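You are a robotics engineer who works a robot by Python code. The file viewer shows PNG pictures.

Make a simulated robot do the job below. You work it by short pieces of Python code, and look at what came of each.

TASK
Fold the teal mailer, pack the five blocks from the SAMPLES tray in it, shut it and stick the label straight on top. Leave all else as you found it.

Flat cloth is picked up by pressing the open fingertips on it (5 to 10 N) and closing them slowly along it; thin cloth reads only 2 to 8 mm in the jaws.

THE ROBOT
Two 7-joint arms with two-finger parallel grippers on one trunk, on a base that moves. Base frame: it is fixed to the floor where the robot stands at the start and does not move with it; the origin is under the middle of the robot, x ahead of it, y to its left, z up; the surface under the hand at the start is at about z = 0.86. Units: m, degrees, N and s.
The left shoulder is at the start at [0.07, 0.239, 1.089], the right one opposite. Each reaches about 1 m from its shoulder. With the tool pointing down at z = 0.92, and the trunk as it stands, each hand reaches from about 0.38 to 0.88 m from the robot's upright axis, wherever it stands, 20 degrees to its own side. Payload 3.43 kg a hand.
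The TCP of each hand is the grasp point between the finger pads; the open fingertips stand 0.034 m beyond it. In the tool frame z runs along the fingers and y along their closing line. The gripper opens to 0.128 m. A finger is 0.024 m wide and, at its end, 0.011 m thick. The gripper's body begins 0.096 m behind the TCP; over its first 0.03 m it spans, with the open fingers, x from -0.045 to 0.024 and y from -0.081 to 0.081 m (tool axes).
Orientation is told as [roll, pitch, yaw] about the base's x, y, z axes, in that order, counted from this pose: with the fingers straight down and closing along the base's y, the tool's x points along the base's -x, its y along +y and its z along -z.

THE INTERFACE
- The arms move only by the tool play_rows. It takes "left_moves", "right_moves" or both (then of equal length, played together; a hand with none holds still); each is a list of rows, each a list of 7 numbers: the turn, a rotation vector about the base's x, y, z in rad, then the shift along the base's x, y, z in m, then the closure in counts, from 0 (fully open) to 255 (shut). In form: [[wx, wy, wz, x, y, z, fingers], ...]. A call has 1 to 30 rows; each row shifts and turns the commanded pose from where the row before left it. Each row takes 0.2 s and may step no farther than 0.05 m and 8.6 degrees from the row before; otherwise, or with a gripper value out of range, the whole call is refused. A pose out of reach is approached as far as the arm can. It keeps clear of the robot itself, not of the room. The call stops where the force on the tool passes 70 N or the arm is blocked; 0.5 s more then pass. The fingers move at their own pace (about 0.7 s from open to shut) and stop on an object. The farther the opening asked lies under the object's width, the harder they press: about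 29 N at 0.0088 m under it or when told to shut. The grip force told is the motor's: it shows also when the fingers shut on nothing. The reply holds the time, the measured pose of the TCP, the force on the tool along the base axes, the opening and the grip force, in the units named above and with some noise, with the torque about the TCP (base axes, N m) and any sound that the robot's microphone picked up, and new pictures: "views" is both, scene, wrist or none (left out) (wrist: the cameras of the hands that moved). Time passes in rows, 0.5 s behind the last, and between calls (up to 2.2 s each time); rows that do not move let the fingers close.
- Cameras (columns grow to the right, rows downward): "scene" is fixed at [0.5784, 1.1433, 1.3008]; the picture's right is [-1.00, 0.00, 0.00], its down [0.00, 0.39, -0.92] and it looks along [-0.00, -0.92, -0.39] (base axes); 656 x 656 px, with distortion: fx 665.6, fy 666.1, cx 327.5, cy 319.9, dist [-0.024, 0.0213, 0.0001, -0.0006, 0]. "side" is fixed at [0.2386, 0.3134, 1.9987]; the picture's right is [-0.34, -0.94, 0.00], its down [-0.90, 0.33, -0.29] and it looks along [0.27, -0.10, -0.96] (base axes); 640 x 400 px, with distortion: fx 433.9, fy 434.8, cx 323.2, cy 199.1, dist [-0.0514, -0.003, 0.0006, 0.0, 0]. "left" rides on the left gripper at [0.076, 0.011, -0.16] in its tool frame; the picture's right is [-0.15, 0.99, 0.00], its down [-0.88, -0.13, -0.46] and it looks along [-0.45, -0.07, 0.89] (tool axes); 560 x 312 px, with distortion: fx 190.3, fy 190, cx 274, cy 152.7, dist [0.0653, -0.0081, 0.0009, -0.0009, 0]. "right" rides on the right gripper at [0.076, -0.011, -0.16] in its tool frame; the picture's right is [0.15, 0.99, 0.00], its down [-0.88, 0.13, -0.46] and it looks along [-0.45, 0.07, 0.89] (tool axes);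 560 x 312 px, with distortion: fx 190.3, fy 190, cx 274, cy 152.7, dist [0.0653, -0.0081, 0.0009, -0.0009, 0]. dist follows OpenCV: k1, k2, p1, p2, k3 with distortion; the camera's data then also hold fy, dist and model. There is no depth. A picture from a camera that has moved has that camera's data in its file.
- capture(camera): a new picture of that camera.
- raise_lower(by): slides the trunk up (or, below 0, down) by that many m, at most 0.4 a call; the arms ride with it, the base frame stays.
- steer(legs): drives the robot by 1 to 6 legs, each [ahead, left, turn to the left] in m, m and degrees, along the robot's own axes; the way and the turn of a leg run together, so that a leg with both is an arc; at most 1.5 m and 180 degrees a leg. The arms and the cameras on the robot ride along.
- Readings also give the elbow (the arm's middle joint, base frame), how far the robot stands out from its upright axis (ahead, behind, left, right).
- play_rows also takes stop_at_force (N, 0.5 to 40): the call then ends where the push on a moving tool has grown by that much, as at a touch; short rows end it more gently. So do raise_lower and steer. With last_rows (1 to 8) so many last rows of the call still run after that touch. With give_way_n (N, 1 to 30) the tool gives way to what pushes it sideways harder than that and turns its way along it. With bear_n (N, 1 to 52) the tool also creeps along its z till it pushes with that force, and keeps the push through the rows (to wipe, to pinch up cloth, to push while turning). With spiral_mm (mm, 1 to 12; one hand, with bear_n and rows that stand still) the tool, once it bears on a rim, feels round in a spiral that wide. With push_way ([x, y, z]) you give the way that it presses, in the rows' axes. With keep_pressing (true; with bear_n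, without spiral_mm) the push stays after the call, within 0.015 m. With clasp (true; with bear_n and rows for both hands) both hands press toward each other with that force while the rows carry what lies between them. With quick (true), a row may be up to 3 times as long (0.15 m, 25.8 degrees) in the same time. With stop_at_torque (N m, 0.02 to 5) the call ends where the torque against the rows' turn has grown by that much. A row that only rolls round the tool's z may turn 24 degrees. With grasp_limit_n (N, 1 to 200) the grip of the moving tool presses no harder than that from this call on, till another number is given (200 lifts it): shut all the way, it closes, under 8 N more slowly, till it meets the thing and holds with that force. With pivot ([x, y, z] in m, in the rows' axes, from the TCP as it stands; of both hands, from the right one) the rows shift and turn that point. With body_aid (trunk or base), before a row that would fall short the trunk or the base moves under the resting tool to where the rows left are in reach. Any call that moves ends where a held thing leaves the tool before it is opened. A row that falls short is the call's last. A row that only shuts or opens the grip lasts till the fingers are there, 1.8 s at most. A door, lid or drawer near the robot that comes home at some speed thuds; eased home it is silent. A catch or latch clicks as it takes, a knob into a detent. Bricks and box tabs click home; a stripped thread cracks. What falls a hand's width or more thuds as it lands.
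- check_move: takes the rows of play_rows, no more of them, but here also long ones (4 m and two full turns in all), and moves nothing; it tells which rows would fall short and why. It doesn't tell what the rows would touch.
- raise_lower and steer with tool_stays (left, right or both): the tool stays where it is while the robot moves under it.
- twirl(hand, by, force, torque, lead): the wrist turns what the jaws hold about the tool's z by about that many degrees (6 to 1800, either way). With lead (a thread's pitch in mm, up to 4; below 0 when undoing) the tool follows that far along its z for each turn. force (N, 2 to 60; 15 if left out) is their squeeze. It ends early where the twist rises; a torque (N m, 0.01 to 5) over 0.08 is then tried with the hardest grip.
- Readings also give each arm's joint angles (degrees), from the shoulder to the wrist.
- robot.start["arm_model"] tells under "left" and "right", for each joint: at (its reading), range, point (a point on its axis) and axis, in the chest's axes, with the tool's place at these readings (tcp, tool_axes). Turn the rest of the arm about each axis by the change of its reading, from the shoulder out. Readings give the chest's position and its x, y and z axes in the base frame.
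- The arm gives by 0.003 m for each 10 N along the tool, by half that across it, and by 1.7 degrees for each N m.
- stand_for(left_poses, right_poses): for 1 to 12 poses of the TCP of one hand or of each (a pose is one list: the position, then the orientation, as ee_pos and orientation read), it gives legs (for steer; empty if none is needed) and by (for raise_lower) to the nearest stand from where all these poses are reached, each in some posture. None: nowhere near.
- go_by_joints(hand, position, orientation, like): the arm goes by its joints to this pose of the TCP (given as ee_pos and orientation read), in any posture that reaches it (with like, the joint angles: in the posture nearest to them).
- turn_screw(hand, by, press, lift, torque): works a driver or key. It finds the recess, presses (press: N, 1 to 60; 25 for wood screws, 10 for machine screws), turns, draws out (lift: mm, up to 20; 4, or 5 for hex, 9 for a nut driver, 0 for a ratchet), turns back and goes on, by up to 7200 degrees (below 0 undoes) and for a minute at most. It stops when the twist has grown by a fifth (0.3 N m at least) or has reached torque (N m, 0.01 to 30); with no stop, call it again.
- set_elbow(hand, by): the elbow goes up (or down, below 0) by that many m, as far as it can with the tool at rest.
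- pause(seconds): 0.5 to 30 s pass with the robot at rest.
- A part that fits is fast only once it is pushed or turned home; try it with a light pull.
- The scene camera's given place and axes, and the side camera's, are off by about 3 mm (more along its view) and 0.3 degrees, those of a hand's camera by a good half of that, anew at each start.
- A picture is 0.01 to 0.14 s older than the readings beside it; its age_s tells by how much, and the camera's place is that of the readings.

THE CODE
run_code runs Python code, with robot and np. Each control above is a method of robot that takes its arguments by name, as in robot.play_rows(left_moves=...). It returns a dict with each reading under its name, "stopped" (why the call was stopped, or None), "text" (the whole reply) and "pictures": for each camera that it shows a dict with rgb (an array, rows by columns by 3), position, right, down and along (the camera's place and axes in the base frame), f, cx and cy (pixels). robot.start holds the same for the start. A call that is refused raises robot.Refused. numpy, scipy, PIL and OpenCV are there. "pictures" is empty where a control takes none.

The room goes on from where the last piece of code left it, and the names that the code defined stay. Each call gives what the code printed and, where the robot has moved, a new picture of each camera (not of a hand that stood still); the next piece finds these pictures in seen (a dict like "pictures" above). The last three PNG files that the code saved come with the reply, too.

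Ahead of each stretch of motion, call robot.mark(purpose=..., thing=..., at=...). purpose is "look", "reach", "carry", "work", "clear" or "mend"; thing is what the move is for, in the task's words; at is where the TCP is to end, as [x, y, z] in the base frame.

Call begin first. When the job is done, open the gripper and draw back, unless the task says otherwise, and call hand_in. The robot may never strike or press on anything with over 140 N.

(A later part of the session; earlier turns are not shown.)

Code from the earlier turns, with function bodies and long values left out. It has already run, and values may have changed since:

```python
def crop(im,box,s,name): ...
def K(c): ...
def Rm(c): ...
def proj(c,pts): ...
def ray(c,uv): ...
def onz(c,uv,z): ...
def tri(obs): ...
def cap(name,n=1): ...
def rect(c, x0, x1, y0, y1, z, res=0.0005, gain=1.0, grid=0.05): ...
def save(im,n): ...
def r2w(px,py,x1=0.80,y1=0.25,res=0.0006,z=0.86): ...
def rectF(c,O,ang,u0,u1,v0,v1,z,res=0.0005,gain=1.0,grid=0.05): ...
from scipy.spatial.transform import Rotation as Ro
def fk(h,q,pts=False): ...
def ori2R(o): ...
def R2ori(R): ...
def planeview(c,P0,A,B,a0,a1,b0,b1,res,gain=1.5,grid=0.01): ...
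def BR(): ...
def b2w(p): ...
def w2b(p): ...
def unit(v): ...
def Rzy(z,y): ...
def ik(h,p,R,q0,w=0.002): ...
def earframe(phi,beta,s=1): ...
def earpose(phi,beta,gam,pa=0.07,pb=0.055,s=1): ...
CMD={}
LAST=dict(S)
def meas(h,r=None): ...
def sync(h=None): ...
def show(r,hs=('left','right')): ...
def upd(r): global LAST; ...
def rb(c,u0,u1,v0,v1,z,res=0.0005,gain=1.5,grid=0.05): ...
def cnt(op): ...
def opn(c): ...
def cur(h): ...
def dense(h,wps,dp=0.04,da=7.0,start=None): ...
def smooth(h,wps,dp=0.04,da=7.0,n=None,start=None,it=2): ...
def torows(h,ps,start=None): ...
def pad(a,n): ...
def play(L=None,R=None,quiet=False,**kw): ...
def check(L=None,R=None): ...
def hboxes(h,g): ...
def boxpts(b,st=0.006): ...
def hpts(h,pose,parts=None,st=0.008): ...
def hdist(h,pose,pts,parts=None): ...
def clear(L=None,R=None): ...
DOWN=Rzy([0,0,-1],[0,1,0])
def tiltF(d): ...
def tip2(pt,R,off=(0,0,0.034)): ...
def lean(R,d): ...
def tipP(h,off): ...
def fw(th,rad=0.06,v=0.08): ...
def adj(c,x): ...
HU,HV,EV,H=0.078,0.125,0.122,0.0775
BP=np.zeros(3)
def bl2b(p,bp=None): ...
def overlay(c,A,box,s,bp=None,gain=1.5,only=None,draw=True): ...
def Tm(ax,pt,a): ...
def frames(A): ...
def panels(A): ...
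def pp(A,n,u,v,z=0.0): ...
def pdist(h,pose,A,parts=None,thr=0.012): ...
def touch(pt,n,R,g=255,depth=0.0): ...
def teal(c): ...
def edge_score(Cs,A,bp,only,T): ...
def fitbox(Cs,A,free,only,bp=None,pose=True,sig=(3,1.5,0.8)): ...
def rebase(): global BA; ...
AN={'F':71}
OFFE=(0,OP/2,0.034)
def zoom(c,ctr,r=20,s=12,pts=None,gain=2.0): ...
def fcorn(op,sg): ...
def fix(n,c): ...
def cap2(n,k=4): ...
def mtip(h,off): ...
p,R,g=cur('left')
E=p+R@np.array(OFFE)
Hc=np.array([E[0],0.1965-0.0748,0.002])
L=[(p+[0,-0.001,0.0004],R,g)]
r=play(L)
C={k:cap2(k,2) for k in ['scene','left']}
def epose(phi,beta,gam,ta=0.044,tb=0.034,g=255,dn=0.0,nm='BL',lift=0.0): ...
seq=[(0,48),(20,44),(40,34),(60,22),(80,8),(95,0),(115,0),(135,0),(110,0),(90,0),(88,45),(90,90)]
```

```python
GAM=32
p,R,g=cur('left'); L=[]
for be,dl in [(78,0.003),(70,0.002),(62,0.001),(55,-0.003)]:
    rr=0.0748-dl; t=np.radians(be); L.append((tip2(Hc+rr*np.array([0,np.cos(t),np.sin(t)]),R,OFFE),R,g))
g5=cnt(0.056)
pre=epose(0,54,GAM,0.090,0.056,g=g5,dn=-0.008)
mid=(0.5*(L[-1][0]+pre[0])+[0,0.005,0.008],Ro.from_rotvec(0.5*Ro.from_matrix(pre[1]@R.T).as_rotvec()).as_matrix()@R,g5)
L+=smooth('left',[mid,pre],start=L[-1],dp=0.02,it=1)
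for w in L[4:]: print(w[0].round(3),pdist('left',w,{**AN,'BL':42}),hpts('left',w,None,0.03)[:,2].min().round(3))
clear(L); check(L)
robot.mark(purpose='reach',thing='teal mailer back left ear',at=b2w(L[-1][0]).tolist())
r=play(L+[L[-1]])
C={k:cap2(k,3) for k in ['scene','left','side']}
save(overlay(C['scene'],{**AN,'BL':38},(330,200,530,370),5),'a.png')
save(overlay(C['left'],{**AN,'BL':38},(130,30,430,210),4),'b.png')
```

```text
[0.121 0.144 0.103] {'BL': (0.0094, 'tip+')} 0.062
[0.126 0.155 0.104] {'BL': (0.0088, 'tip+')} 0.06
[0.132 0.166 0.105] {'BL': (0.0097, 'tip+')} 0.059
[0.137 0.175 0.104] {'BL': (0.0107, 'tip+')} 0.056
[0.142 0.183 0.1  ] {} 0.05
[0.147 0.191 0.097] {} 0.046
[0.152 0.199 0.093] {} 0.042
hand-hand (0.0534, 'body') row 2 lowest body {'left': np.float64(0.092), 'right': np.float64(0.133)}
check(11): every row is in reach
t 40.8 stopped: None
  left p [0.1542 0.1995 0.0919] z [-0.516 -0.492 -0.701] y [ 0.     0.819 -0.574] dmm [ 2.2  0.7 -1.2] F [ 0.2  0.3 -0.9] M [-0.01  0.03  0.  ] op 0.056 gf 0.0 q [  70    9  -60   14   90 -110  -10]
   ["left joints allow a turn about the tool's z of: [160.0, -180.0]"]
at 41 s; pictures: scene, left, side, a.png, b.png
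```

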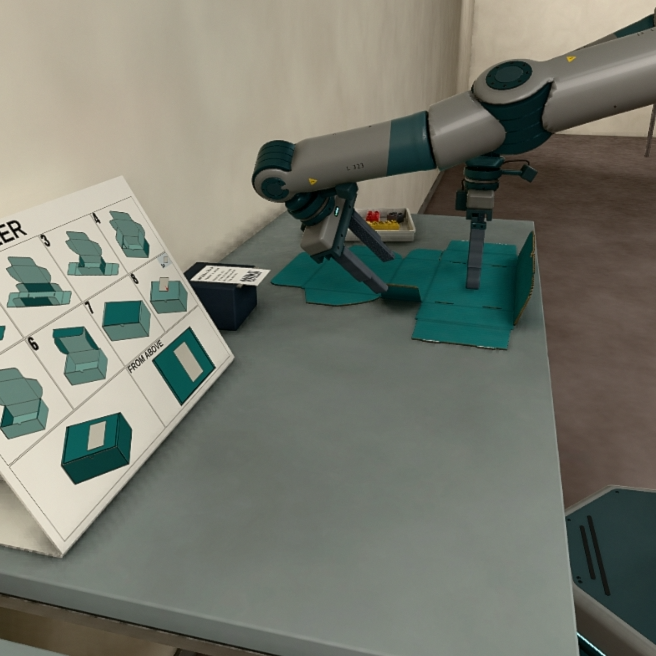

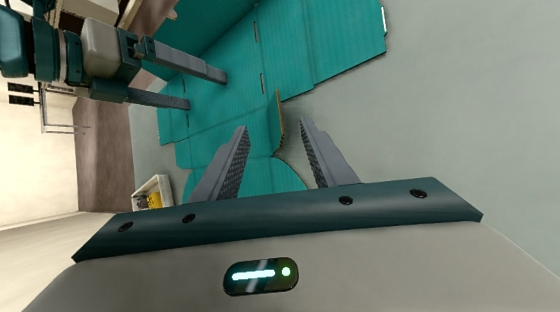

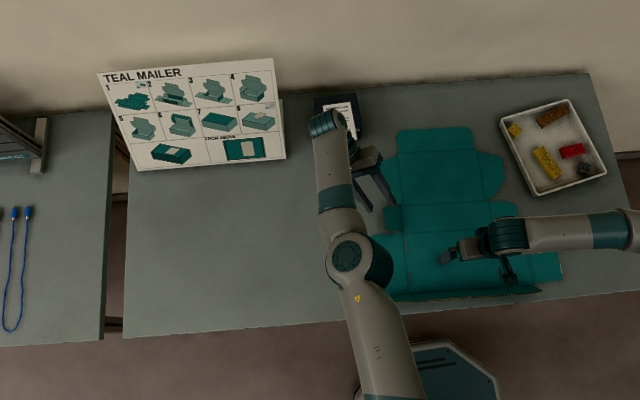

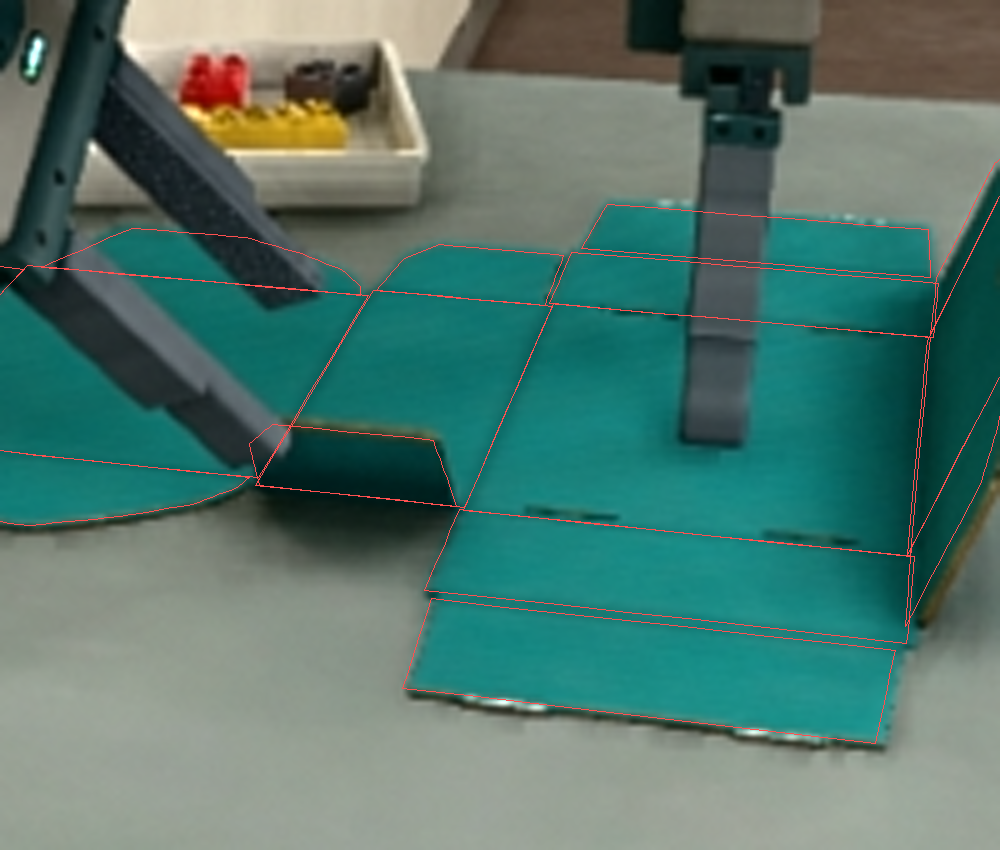

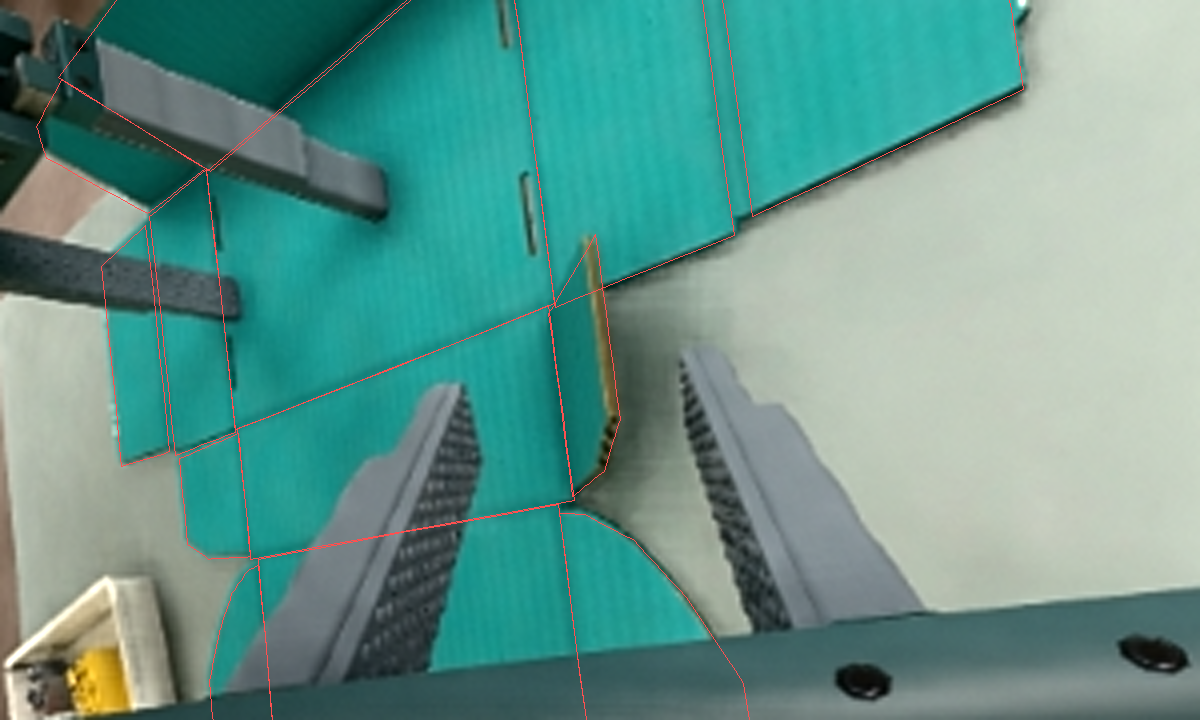

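```python
sync('left')
TA,TB=0.040,0.042
W=[epose(0,53,GAM,0.070,0.052,g=cnt(0.046),dn=-0.005),epose(0,52,GAM,0.052,0.046,g=cnt(0.03),dn=-0.002),epose(0,52,GAM,TA,TB,g=cnt(0.016))]
L=dense('left',W,dp=0.012); L+=[L[-1]]
for w in L: print(w[0].round(3),pdist('left',w,{**AN,'BL':41}),hpts('left',w,None,0.03)[:,2].min().round(3))
check(L)
robot.mark(purpose='reach',thing='teal mailer back left ear',at=b2w(L[-1][0]).tolist())
r=play(L+[(L[-1][0],L[-1][1],255)]+[(L[-1][0],L[-1][1],255)]*2); show(r,['right'])
C={k:cap2(k,3) for k in ['scene','left']}
save(overlay(C['scene'],{**AN,'BL':52},(330,200,530,370),5),'a.png')
save(overlay(C['left'],{**AN,'BL':52},(130,30,430,210),4),'b.png')
```

```text
[0.151 0.193 0.085] {} 0.035
[0.148 0.186 0.078] {'BL': (0.0109, 'tip+')} 0.029
[0.145 0.18  0.071] {'BL': (0.006, 'tip+')} 0.025
[0.142 0.174 0.064] {'BL': (0.0012, 'tip+')} 0.02
[0.14  0.169 0.06 ] {'BL': (-0.0033, 'tip+')} 0.018
[0.138 0.165 0.056] {'BL': (-0.0068, 'tip+')} 0.017
[0.138 0.165 0.056] {'BL': (-0.0068, 'tip+')} 0.017
check(7): every row is in reach
t 43.4 stopped: None
  left p [0.1353 0.1649 0.0556] z [-0.529 -0.52  -0.67 ] y [ 0.003  0.789 -0.614] dmm [-2.7  0.1 -0.3] F [-0.1  3.1 -0.2] M [ 0.2  -0.01 -0.04] op 0.002 gf 29.3 q [  65    9  -59   20   93 -108   -6]
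   ["left joints allow a turn about the tool's z of: [160.0, -190.0]"]
t 43.4 stopped: None
  right p [ 0.0027 -0.0391  0.0369] z [ 0.007  0.    -1.   ] y [-0.065  0.998  0.   ] dmm [0. 0. 0.] F [ 0.4 -3.  27.7] M [-0.08  0.08 -0.19] op 0.1278 gf 0.0 q [  65   23  -92  106 -116   86  -95]
   ["left joints allow a turn about the tool's z of: [160.0, -190.0]"]
at 43 s; pictures: scene, left, side, a.png, b.png
```

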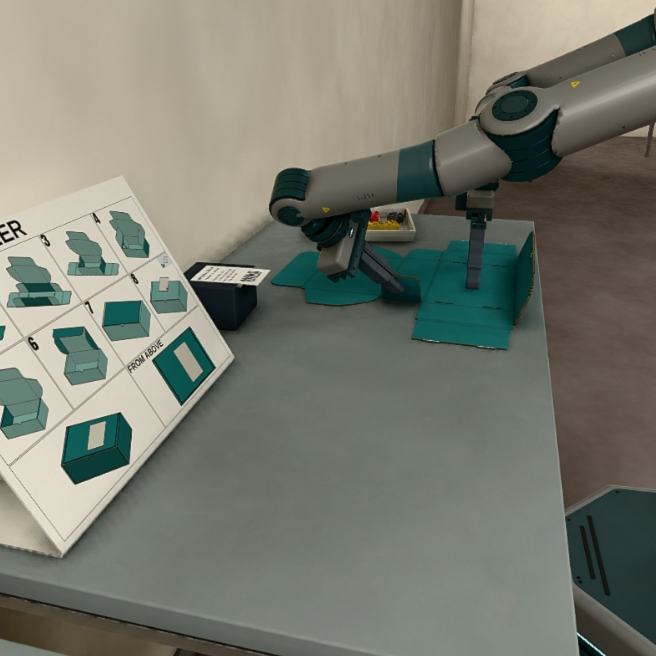

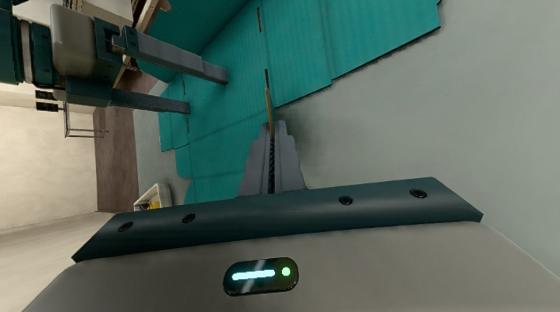

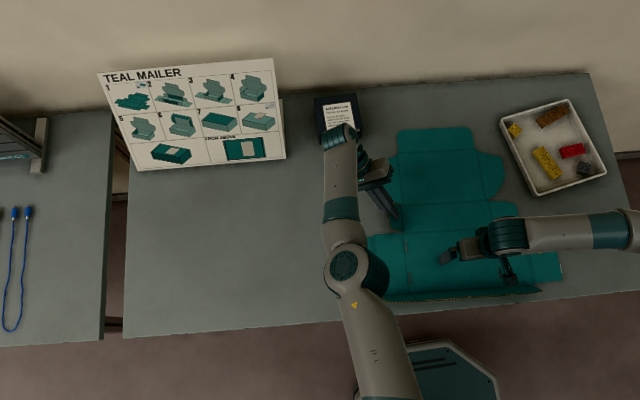

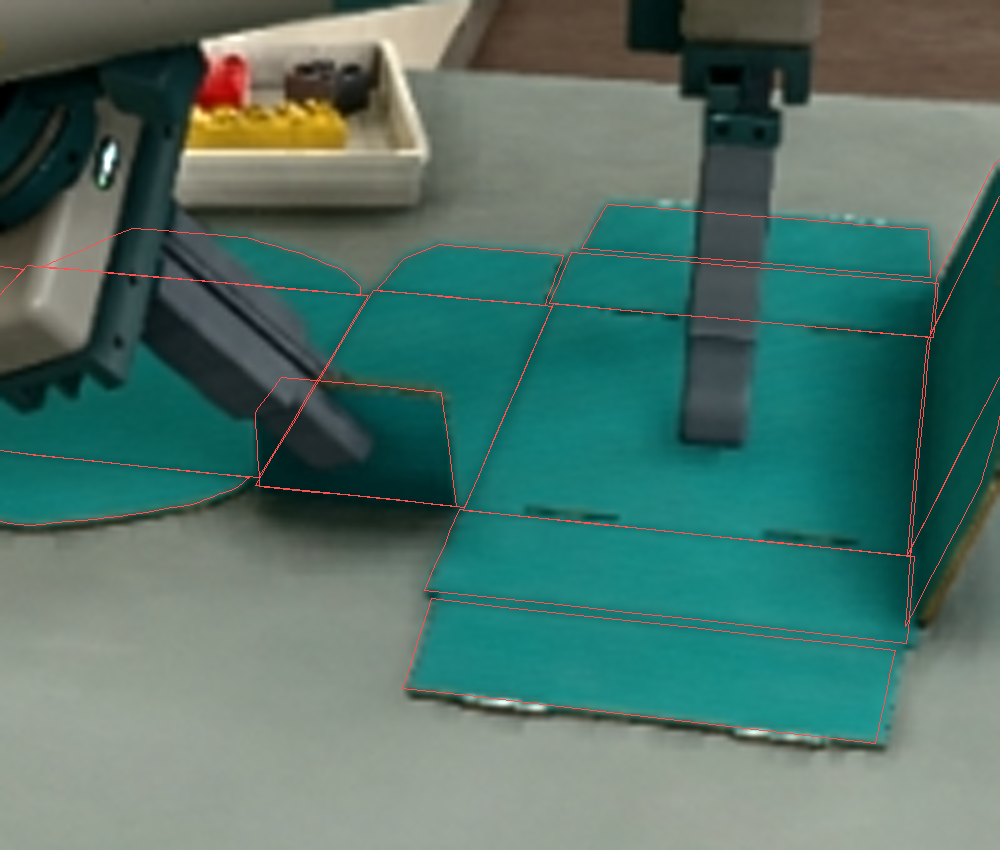

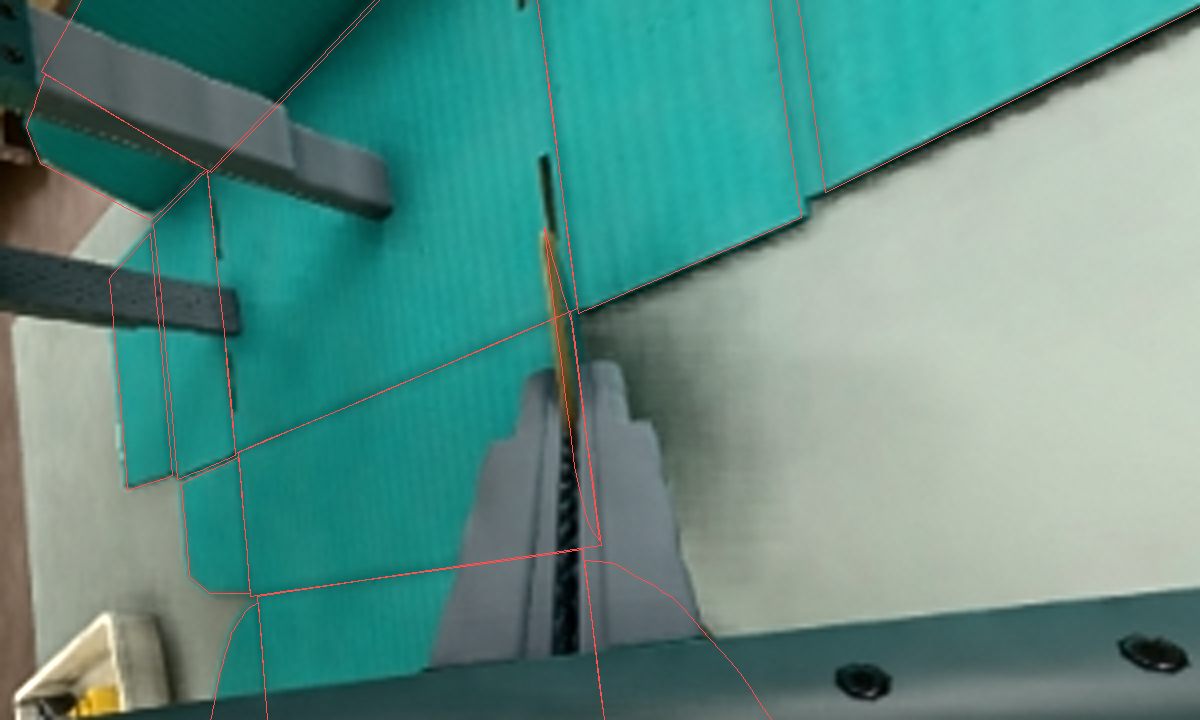

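```python
sync('right'); p,R,g=cur('right')
RR=lean(DOWN,-27); print(RR[:,2])
tgt=touch([0.0,-0.245,0.003],np.array([0,0,-1.]),RR)
W=[(p+[0,-0.005,0.025],R,20),([0.0,-0.20,0.075],lean(DOWN,-18),200),(tgt+[0,0,0.02],RR,255),(tgt+[0,0,0.006],RR,255)]
Rr_=smooth('right',W,dp=0.03,it=1)
print([round(hpts('right',w,None,0.03)[:,2].min(),3) for w in Rr_])
for ph in (60,90,120,145): print(ph,pdist('right',Rr_[-1],{**AN,'B':ph},thr=0.05))
check(R=Rr_)
robot.mark(purpose='reach',thing='teal mailer right side flap',at=b2w(tgt).tolist())
r=play(R=Rr_+[Rr_[-1]]); sync('right')
r=play(R=[cur('right')]*2,bear_n=14,keep_pressing=True,push_way=[0,0,-1]); show(r,['left'])
```

```text
[ 0.          0.4539905  -0.89100652]
[np.float64(0.026), np.float64(0.027), np.float64(0.027), np.float64(0.028), np.float64(0.03), np.float64(0.033), np.float64(0.032), np.float64(0.026), np.float64(0.009)]
60 {'SR': (0.0274, 'tip+'), 'IR': (0.0061, 'tip-')}
90 {'SR': (0.0274, 'tip+'), 'IR': (0.0061, 'tip-')}
120 {'WR': (0.0377, 'body'), 'SR': (0.0274, 'tip+'), 'IR': (0.0061, 'tip-')}
145 {'BR': (0.0361, 'tip+'), 'SR': (0.0274, 'tip+'), 'IR': (0.0061, 'tip-')}
check(9): every row is in reach
t 46.1 stopped: None
  right p [-0.     -0.2502  0.038 ] z [-0.003  0.465 -0.885] y [-0.01   0.885  0.465] dmm [-0.   0.6 -6.3] F [-2.3  6.5 11.1] M [0.24 0.07 0.01] op 0.0001 gf 21.4 q [  53   62  -82  112  -97   52 -132]
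   ["right joints allow a turn about the tool's z of: [300.0, -40.0]"]
t 46.7 stopped: None
  right p [-0.     -0.2502  0.0377] z [-0.003  0.465 -0.885] y [-0.01   0.885  0.465] dmm [-0.   0.  -0.3] F [-1.   4.6 13.3] M [0.2  0.05 0.04] op 0.0001 gf 21.9 q [  53   62  -82  112  -97   52 -132]
   ["right joints allow a turn about the tool's z of: [300.0, -40.0]"]
t 46.7 stopped: None
  left p [0.1364 0.1623 0.0558] z [-0.528 -0.528 -0.665] y [ 0.001  0.783 -0.622] dmm [-1.6 -2.5 -0.1] F [-0.9 -3.1 -0.3] M [-0.12  0.01  0.03] op 0.002 gf 29.1 q [  65    8  -59   18   93 -108   -8]
   ["right joints allow a turn about the tool's z of: [300.0, -40.0]"]
at 47 s; pictures: scene, right, side
```

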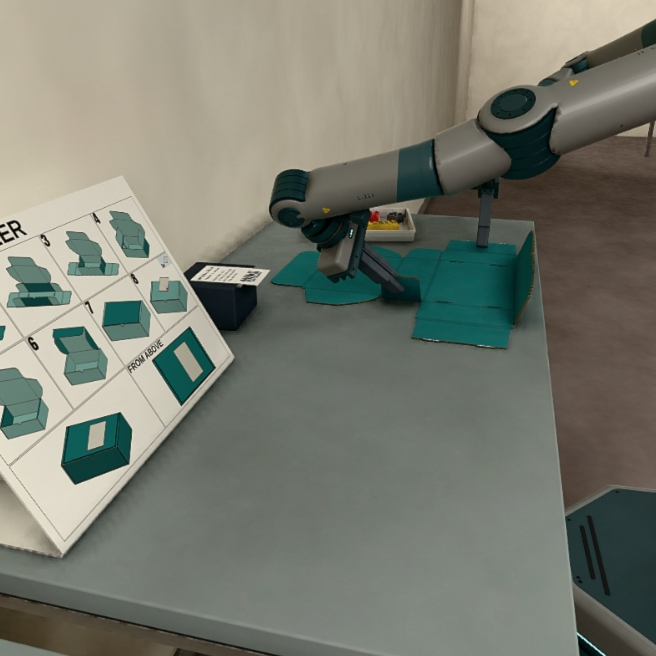

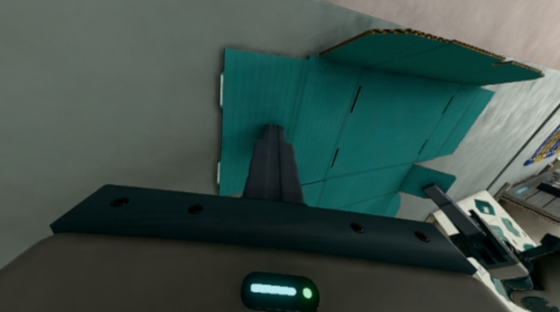

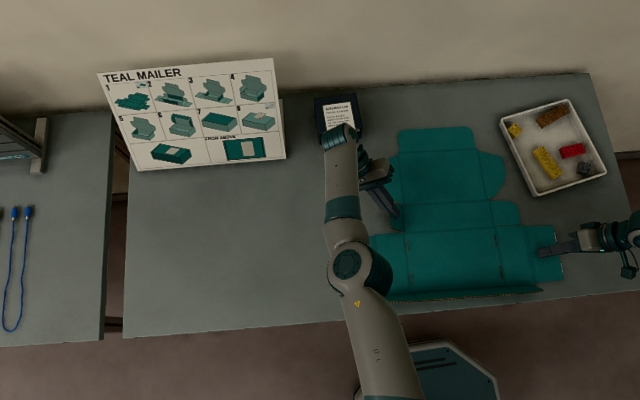

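```python
def sync(h=None):
    for k in ([h] if h else ['left','right']):
        p,R=meas(k); F=np.array(LAST[k+'_ft_force']); M=np.array(LAST[k+'_moment'])
        if np.linalg.norm(F)>2:
            z=R[:,2]; p=p-0.00015*F-0.00015*z*(z@F); R=Ro.from_rotvec(-np.radians(1.7)*M).as_matrix()@R
        CMD[k]=(p,R)
C={k:cap2(k,4) for k in ['side','left','right']}
AN['BL']=51.5
A,b=fitbox({'side':C['side']},AN,[],['IR','tuck','WR','BR','SR','lid'],sig=(1.5,0.8))
A,b2=fitbox({'left':C['left']},AN,[],['IL','SL','base','B','WL'],sig=(1.5,0.8))
BP[:]=0.5*(b+b2)
def M4(p,R): M=np.eye(4); M[:3,:3]=R; M[:3,3]=p; return M
def BM(): return M4([BP[0],BP[1],0],Ro.from_euler('z',BP[2],degrees=True).as_matrix())
pm,Rm_=meas('left'); Tm_=M4(w2b(pm),BR().T@Rm_)
rel=np.linalg.inv(BM()@frames({'BL':51.5})['BL'])@Tm_; print(rel.round(4))
def hold(A,n,rel,g=255,lift=0.0):
    M=BM()@frames(A)[n]@rel; return (M[:3,3]+[0,0,lift],M[:3,:3],g)
seq=[(8,50),(20,45),(40,35),(60,22),(80,7),(92,0)]
L=dense('left',[hold({'B':ph,'BL':be},'BL',rel,lift=0.001) for ph,be in [(ph,np.interp(ph,[0]+[s[0] for s in seq],[51.5]+[s[1] for s in seq])) for ph in np.arange(4,93,4.)]])
print(len(L)); check(L); print(cur('left')[0],Tm_[:3,3])
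```

```text
bp [ 0.0021 -0.003  -0.2654] {'F': 71, 'BL': 51.5}
bp [ 0.0008 -0.0076  0.1077] {'F': 71, 'BL': 51.5}
[[-8.495e-01 -3.000e-04 -5.275e-01  1.348e-01]
 [ 5.275e-01  3.000e-04 -8.495e-01  1.926e-01]
 [ 4.000e-04 -1.000e+00 -2.000e-04 -3.000e-04]
 [ 0.000e+00  0.000e+00  0.000e+00  1.000e+00]]
23
check(23): every row is in reach
[0.13801725 0.16477222 0.05593381] [0.13641494 0.16227718 0.0558    ]
at 47 s; pictures: scene, side
```

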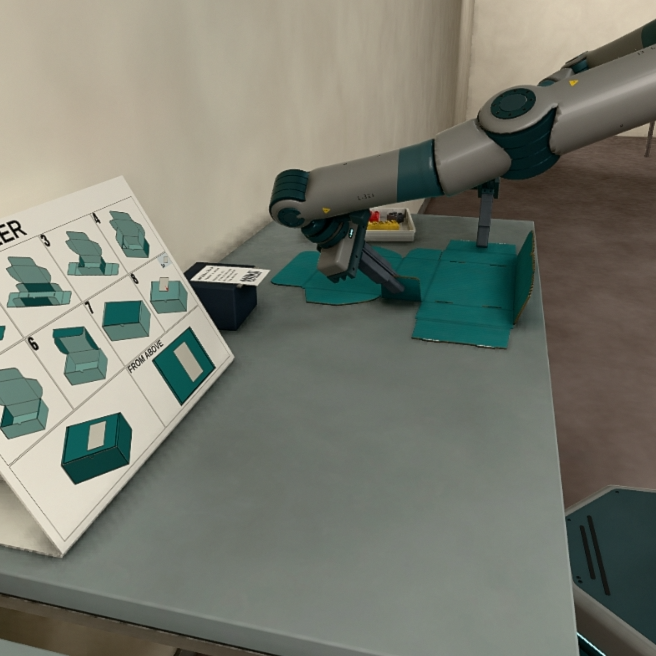

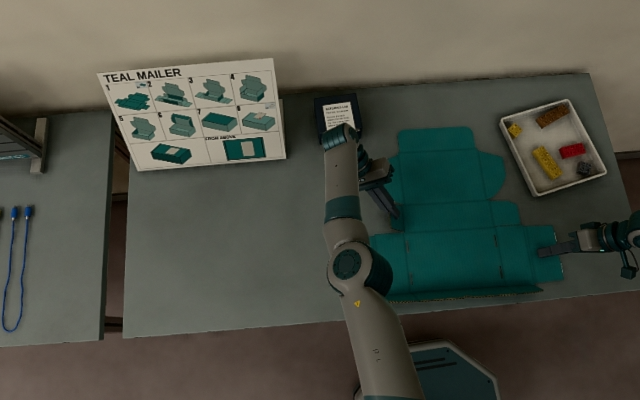

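```python
BP[:]=[0.0017,-0.003,-0.25]
rel=np.linalg.inv(BM()@frames({'BL':51.5})['BL'])@Tm_; print(rel[:3,3].round(4))
L=dense('left',[hold({'B':ph,'BL':be},'BL',rel,lift=0.001) for ph,be in [(ph,np.interp(ph,[0]+[s[0] for s in seq],[51.5]+[s[1] for s in seq])) for ph in np.arange(4,93,4.)]])
robot.mark(purpose='work',thing='teal mailer back wall',at=b2w(L[-1][0]).tolist())
r=play(L+[L[-1]]*2); show(r,['right'])
C={k:cap2(k,3) for k in ['scene','left','right']}
A={'F':71,'B':92,'BL':0}
save(overlay(C['scene'],A,(300,100,600,370),4),'a.png')
save(overlay(C['right'],A,(200,0,560,250),3),'b.png')
```

```text
[0.134  0.1914 0.0012]
t 51.9 stopped: None
  left p [0.0751 0.1875 0.0597] z [ 0.02  -0.847 -0.532] y [0.999 0.003 0.032] dmm [-4.3 -0.6  0.7] F [ 1.3  2.7 -0.1] M [0.37 0.22 0.11] op 0.002 gf 29.1 q [ 32  36 -35  81 101 -76 -81]
   ["left joints allow a turn about the tool's z of: [90.0, -260.0]"]
t 51.9 stopped: None
  right p [ 2.00e-04 -2.52e-01  3.51e-02] z [-0.003  0.459 -0.889] y [-0.01   0.889  0.459] dmm [ 0.2 -1.8 -2.6] F [-1.7 -0.2 13.2] M [0.05 0.04 0.  ] op 0.0001 gf 21.5 q [  53   62  -82  112  -97   52 -132]
   ["left joints allow a turn about the tool's z of: [90.0, -260.0]"]
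at 52 s; pictures: scene, left, side, a.png, b.png
```

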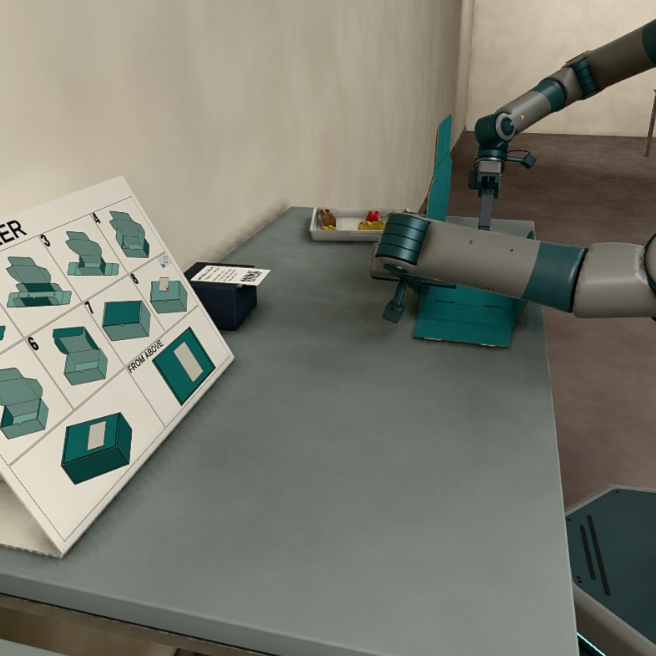

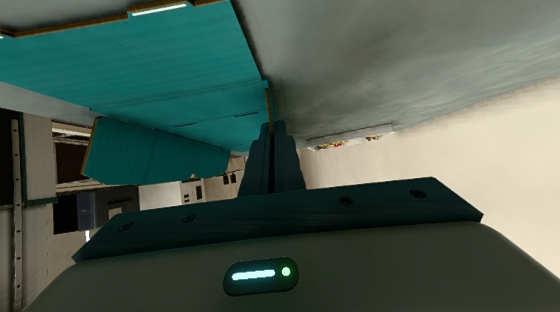

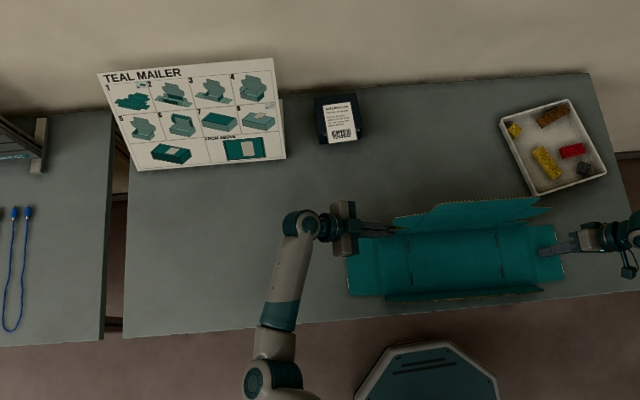

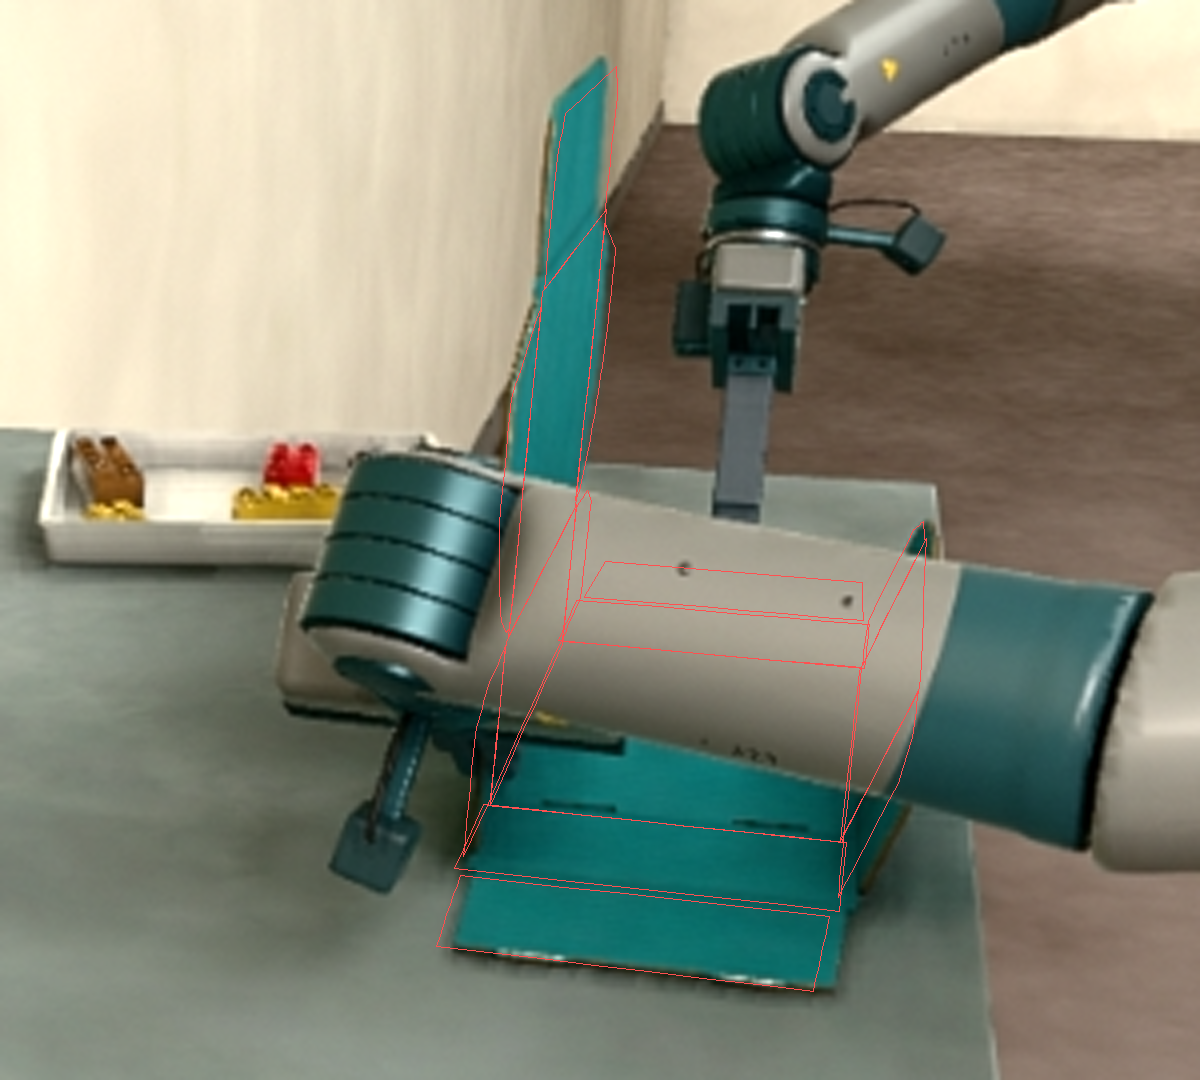

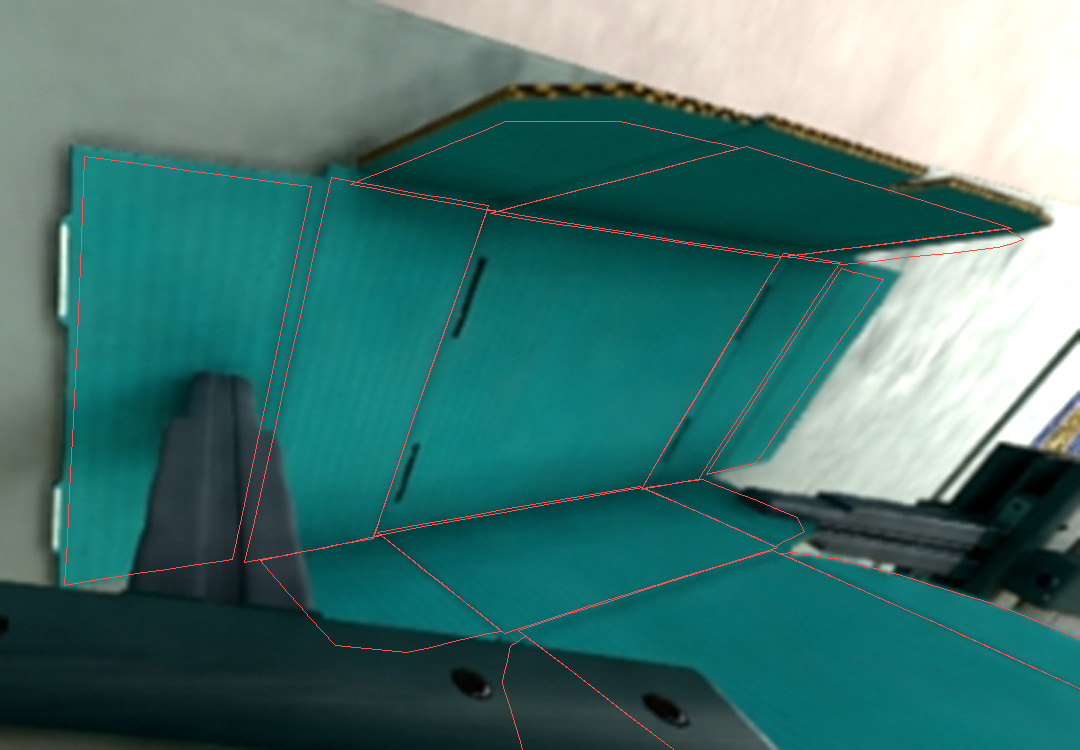

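```python
C={k:cap2(k,4) for k in ['side','scene','right']}
A,b=fitbox({'side':C['side']},{'F':68,'B':91},[],['IR','IL','SR','SL','base'],sig=(2,1,0.8)); BP[:]=b
A,b=fitbox({'right':C['right']},A,['F'],['F','FR','FL'],pose=False,sig=(2,1))
A,b=fitbox({'side':C['side']},A,['F'],['F','FR','FL'],pose=False,sig=(1.5,0.8))
save(overlay(C['side'],A,(330,170,600,340),4,gain=2),'a.png')
save(overlay(C['right'],A,(200,0,560,250),3),'b.png')
save(overlay(C['scene'],A,(400,200,600,370),5),'c.png')
```

```text
bp [-1.000e-04 -4.800e-03  2.175e-01] {'F': 68, 'B': 91}
bp [-1.000e-04 -4.800e-03  2.175e-01] {'F': np.float64(67.4), 'B': 91}
bp [-1.000e-04 -4.800e-03  2.175e-01] {'F': np.float64(70.3), 'B': 91}
at 52 s; pictures: a.png, b.png, c.png
```

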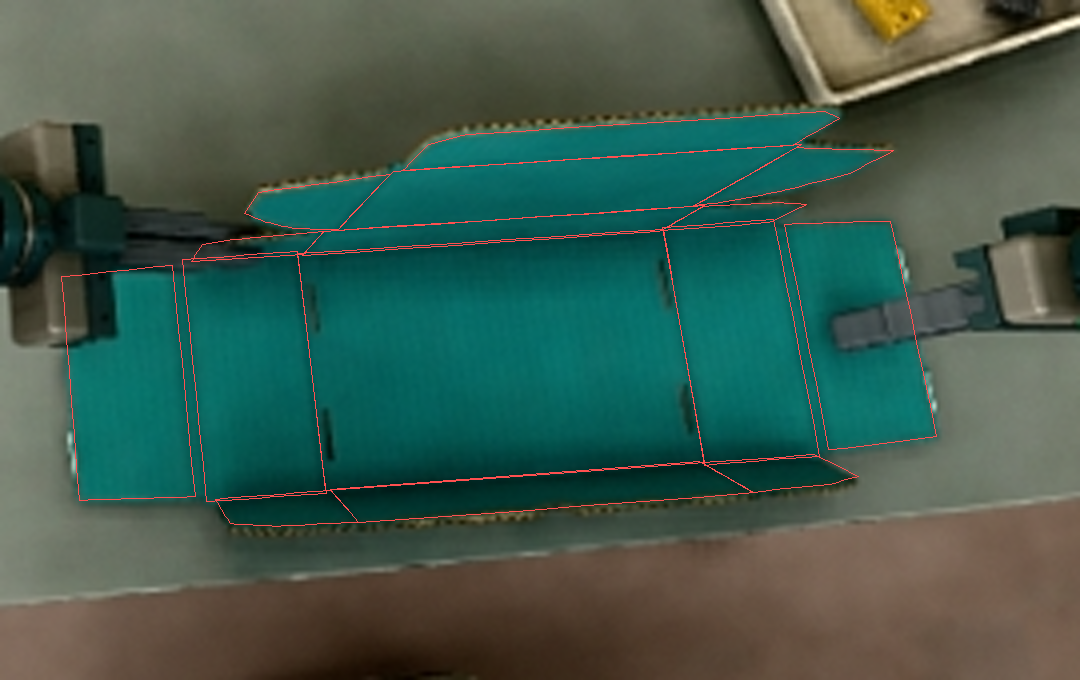

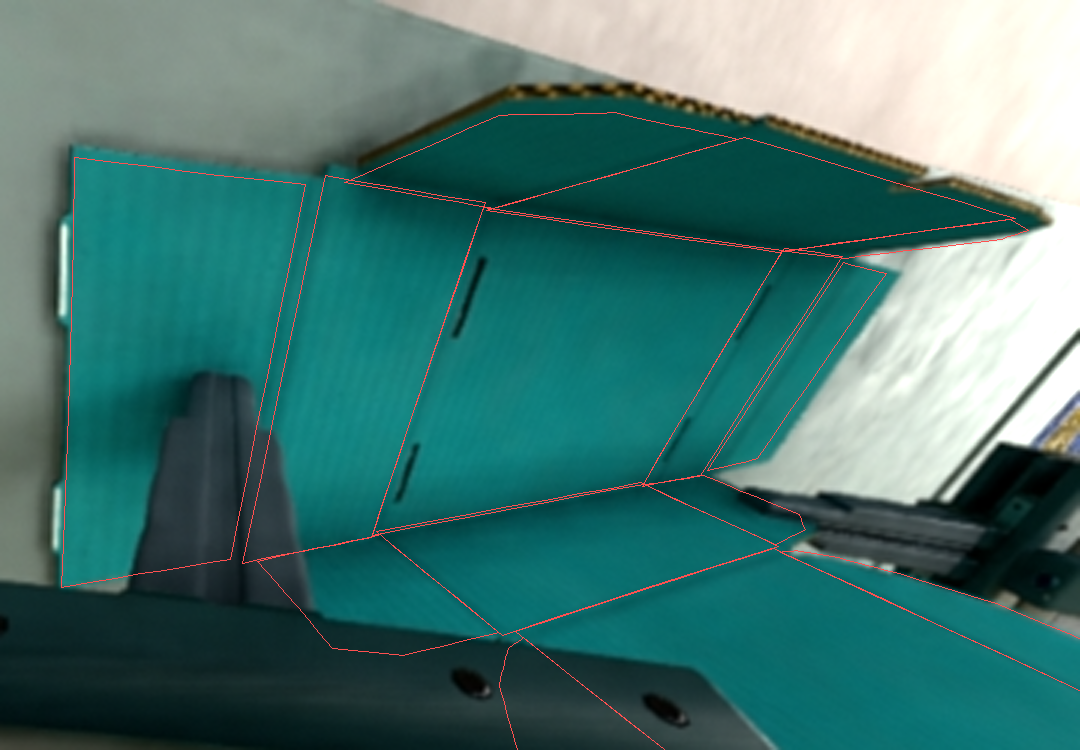

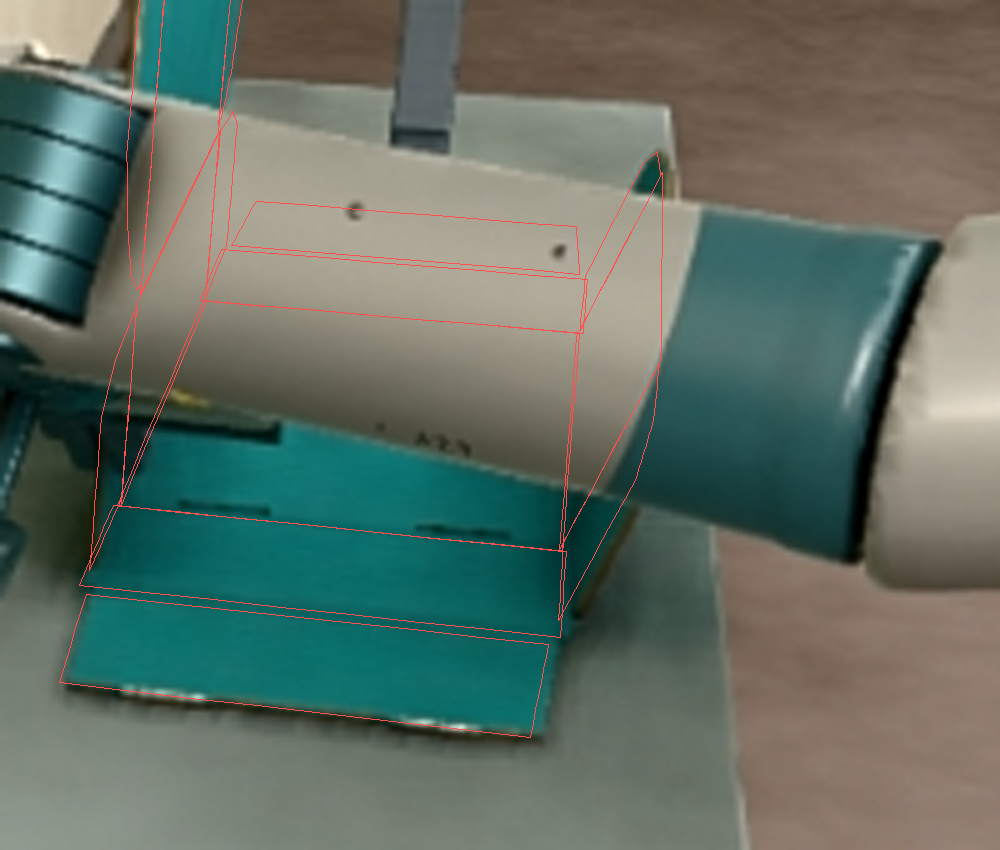

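```python
BP1=BP.copy(); BP[:]=[0.0017,-0.003,-0.25]
def bet(ph): return np.interp(ph,[92,110,135,148],[0,-2,-10,-13])
phs=np.arange(96,149,4.)
L=[hold({'B':ph,'BL':bet(ph)},'BL',rel,lift=0.0015) for ph in phs]
for ph,w in list(zip(phs,L))[-4:]: print(ph,'low',hpts('left',w,['body','wrist','cam'],0.03)[:,2].min().round(3),pdist('left',w,{'F':69,'B':ph,'BL':bet(ph)},thr=0.02))
check(L)
robot.mark(purpose='work',thing='teal mailer back wall',at=b2w(L[-1][0]).tolist())
r=play(L+[L[-1]]*2); show(r,['right']); Lback=L
C={k:cap2(k,2) for k in ['scene','right','side']}
A={'F':69,'B':147,'BL':-13}
save(overlay(C['scene'],A,(350,130,650,370),4,bp=BP1),'a.png')
save(overlay(C['right'],A,(200,0,560,250),3,bp=BP1),'b.png')
```

```text
136.0 low 0.028 {'BL': (-0.0029, 'tip-'), 'SL': (0.0187, 'tip-')}
140.0 low 0.023 {'BL': (-0.003, 'tip-'), 'SL': (0.0177, 'tip-')}
144.0 low 0.019 {'BL': (-0.003, 'tip-'), 'SL': (0.0167, 'tip-')}
148.0 low 0.014 {'BL': (-0.0031, 'tip-'), 'SL': (0.0158, 'tip-'), 'IL': (0.0178, 'body')}
check(14): every row is in reach
t 55.4 stopped: None
  left p [0.0375 0.1861 0.0489] z [ 0.327 -0.831 -0.451] y [ 0.534 -0.231  0.813] dmm [-4.3 -0.2  1.8] F [0.  3.  0.6] M [ 0.12  0.91 -0.04] op 0.0041 gf 29.0 q [  13   38  -24   98   94  -57 -131]
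   ["left joints allow a turn about the tool's z of: [40.0, -310.0]"]
t 55.4 stopped: None
  right p [ 0.0003 -0.2517  0.0351] z [-0.002  0.457 -0.889] y [-0.015  0.889  0.457] dmm [ 0.4 -1.6 -2.6] F [-1.5  0.1 13.6] M [0.08 0.01 0.12] op 0.0001 gf 22.0 q [  53   62  -82  112  -97   52 -132]
   ["left joints allow a turn about the tool's z of: [40.0, -310.0]"]
at 56 s; pictures: scene, left, side, a.png, b.png
```

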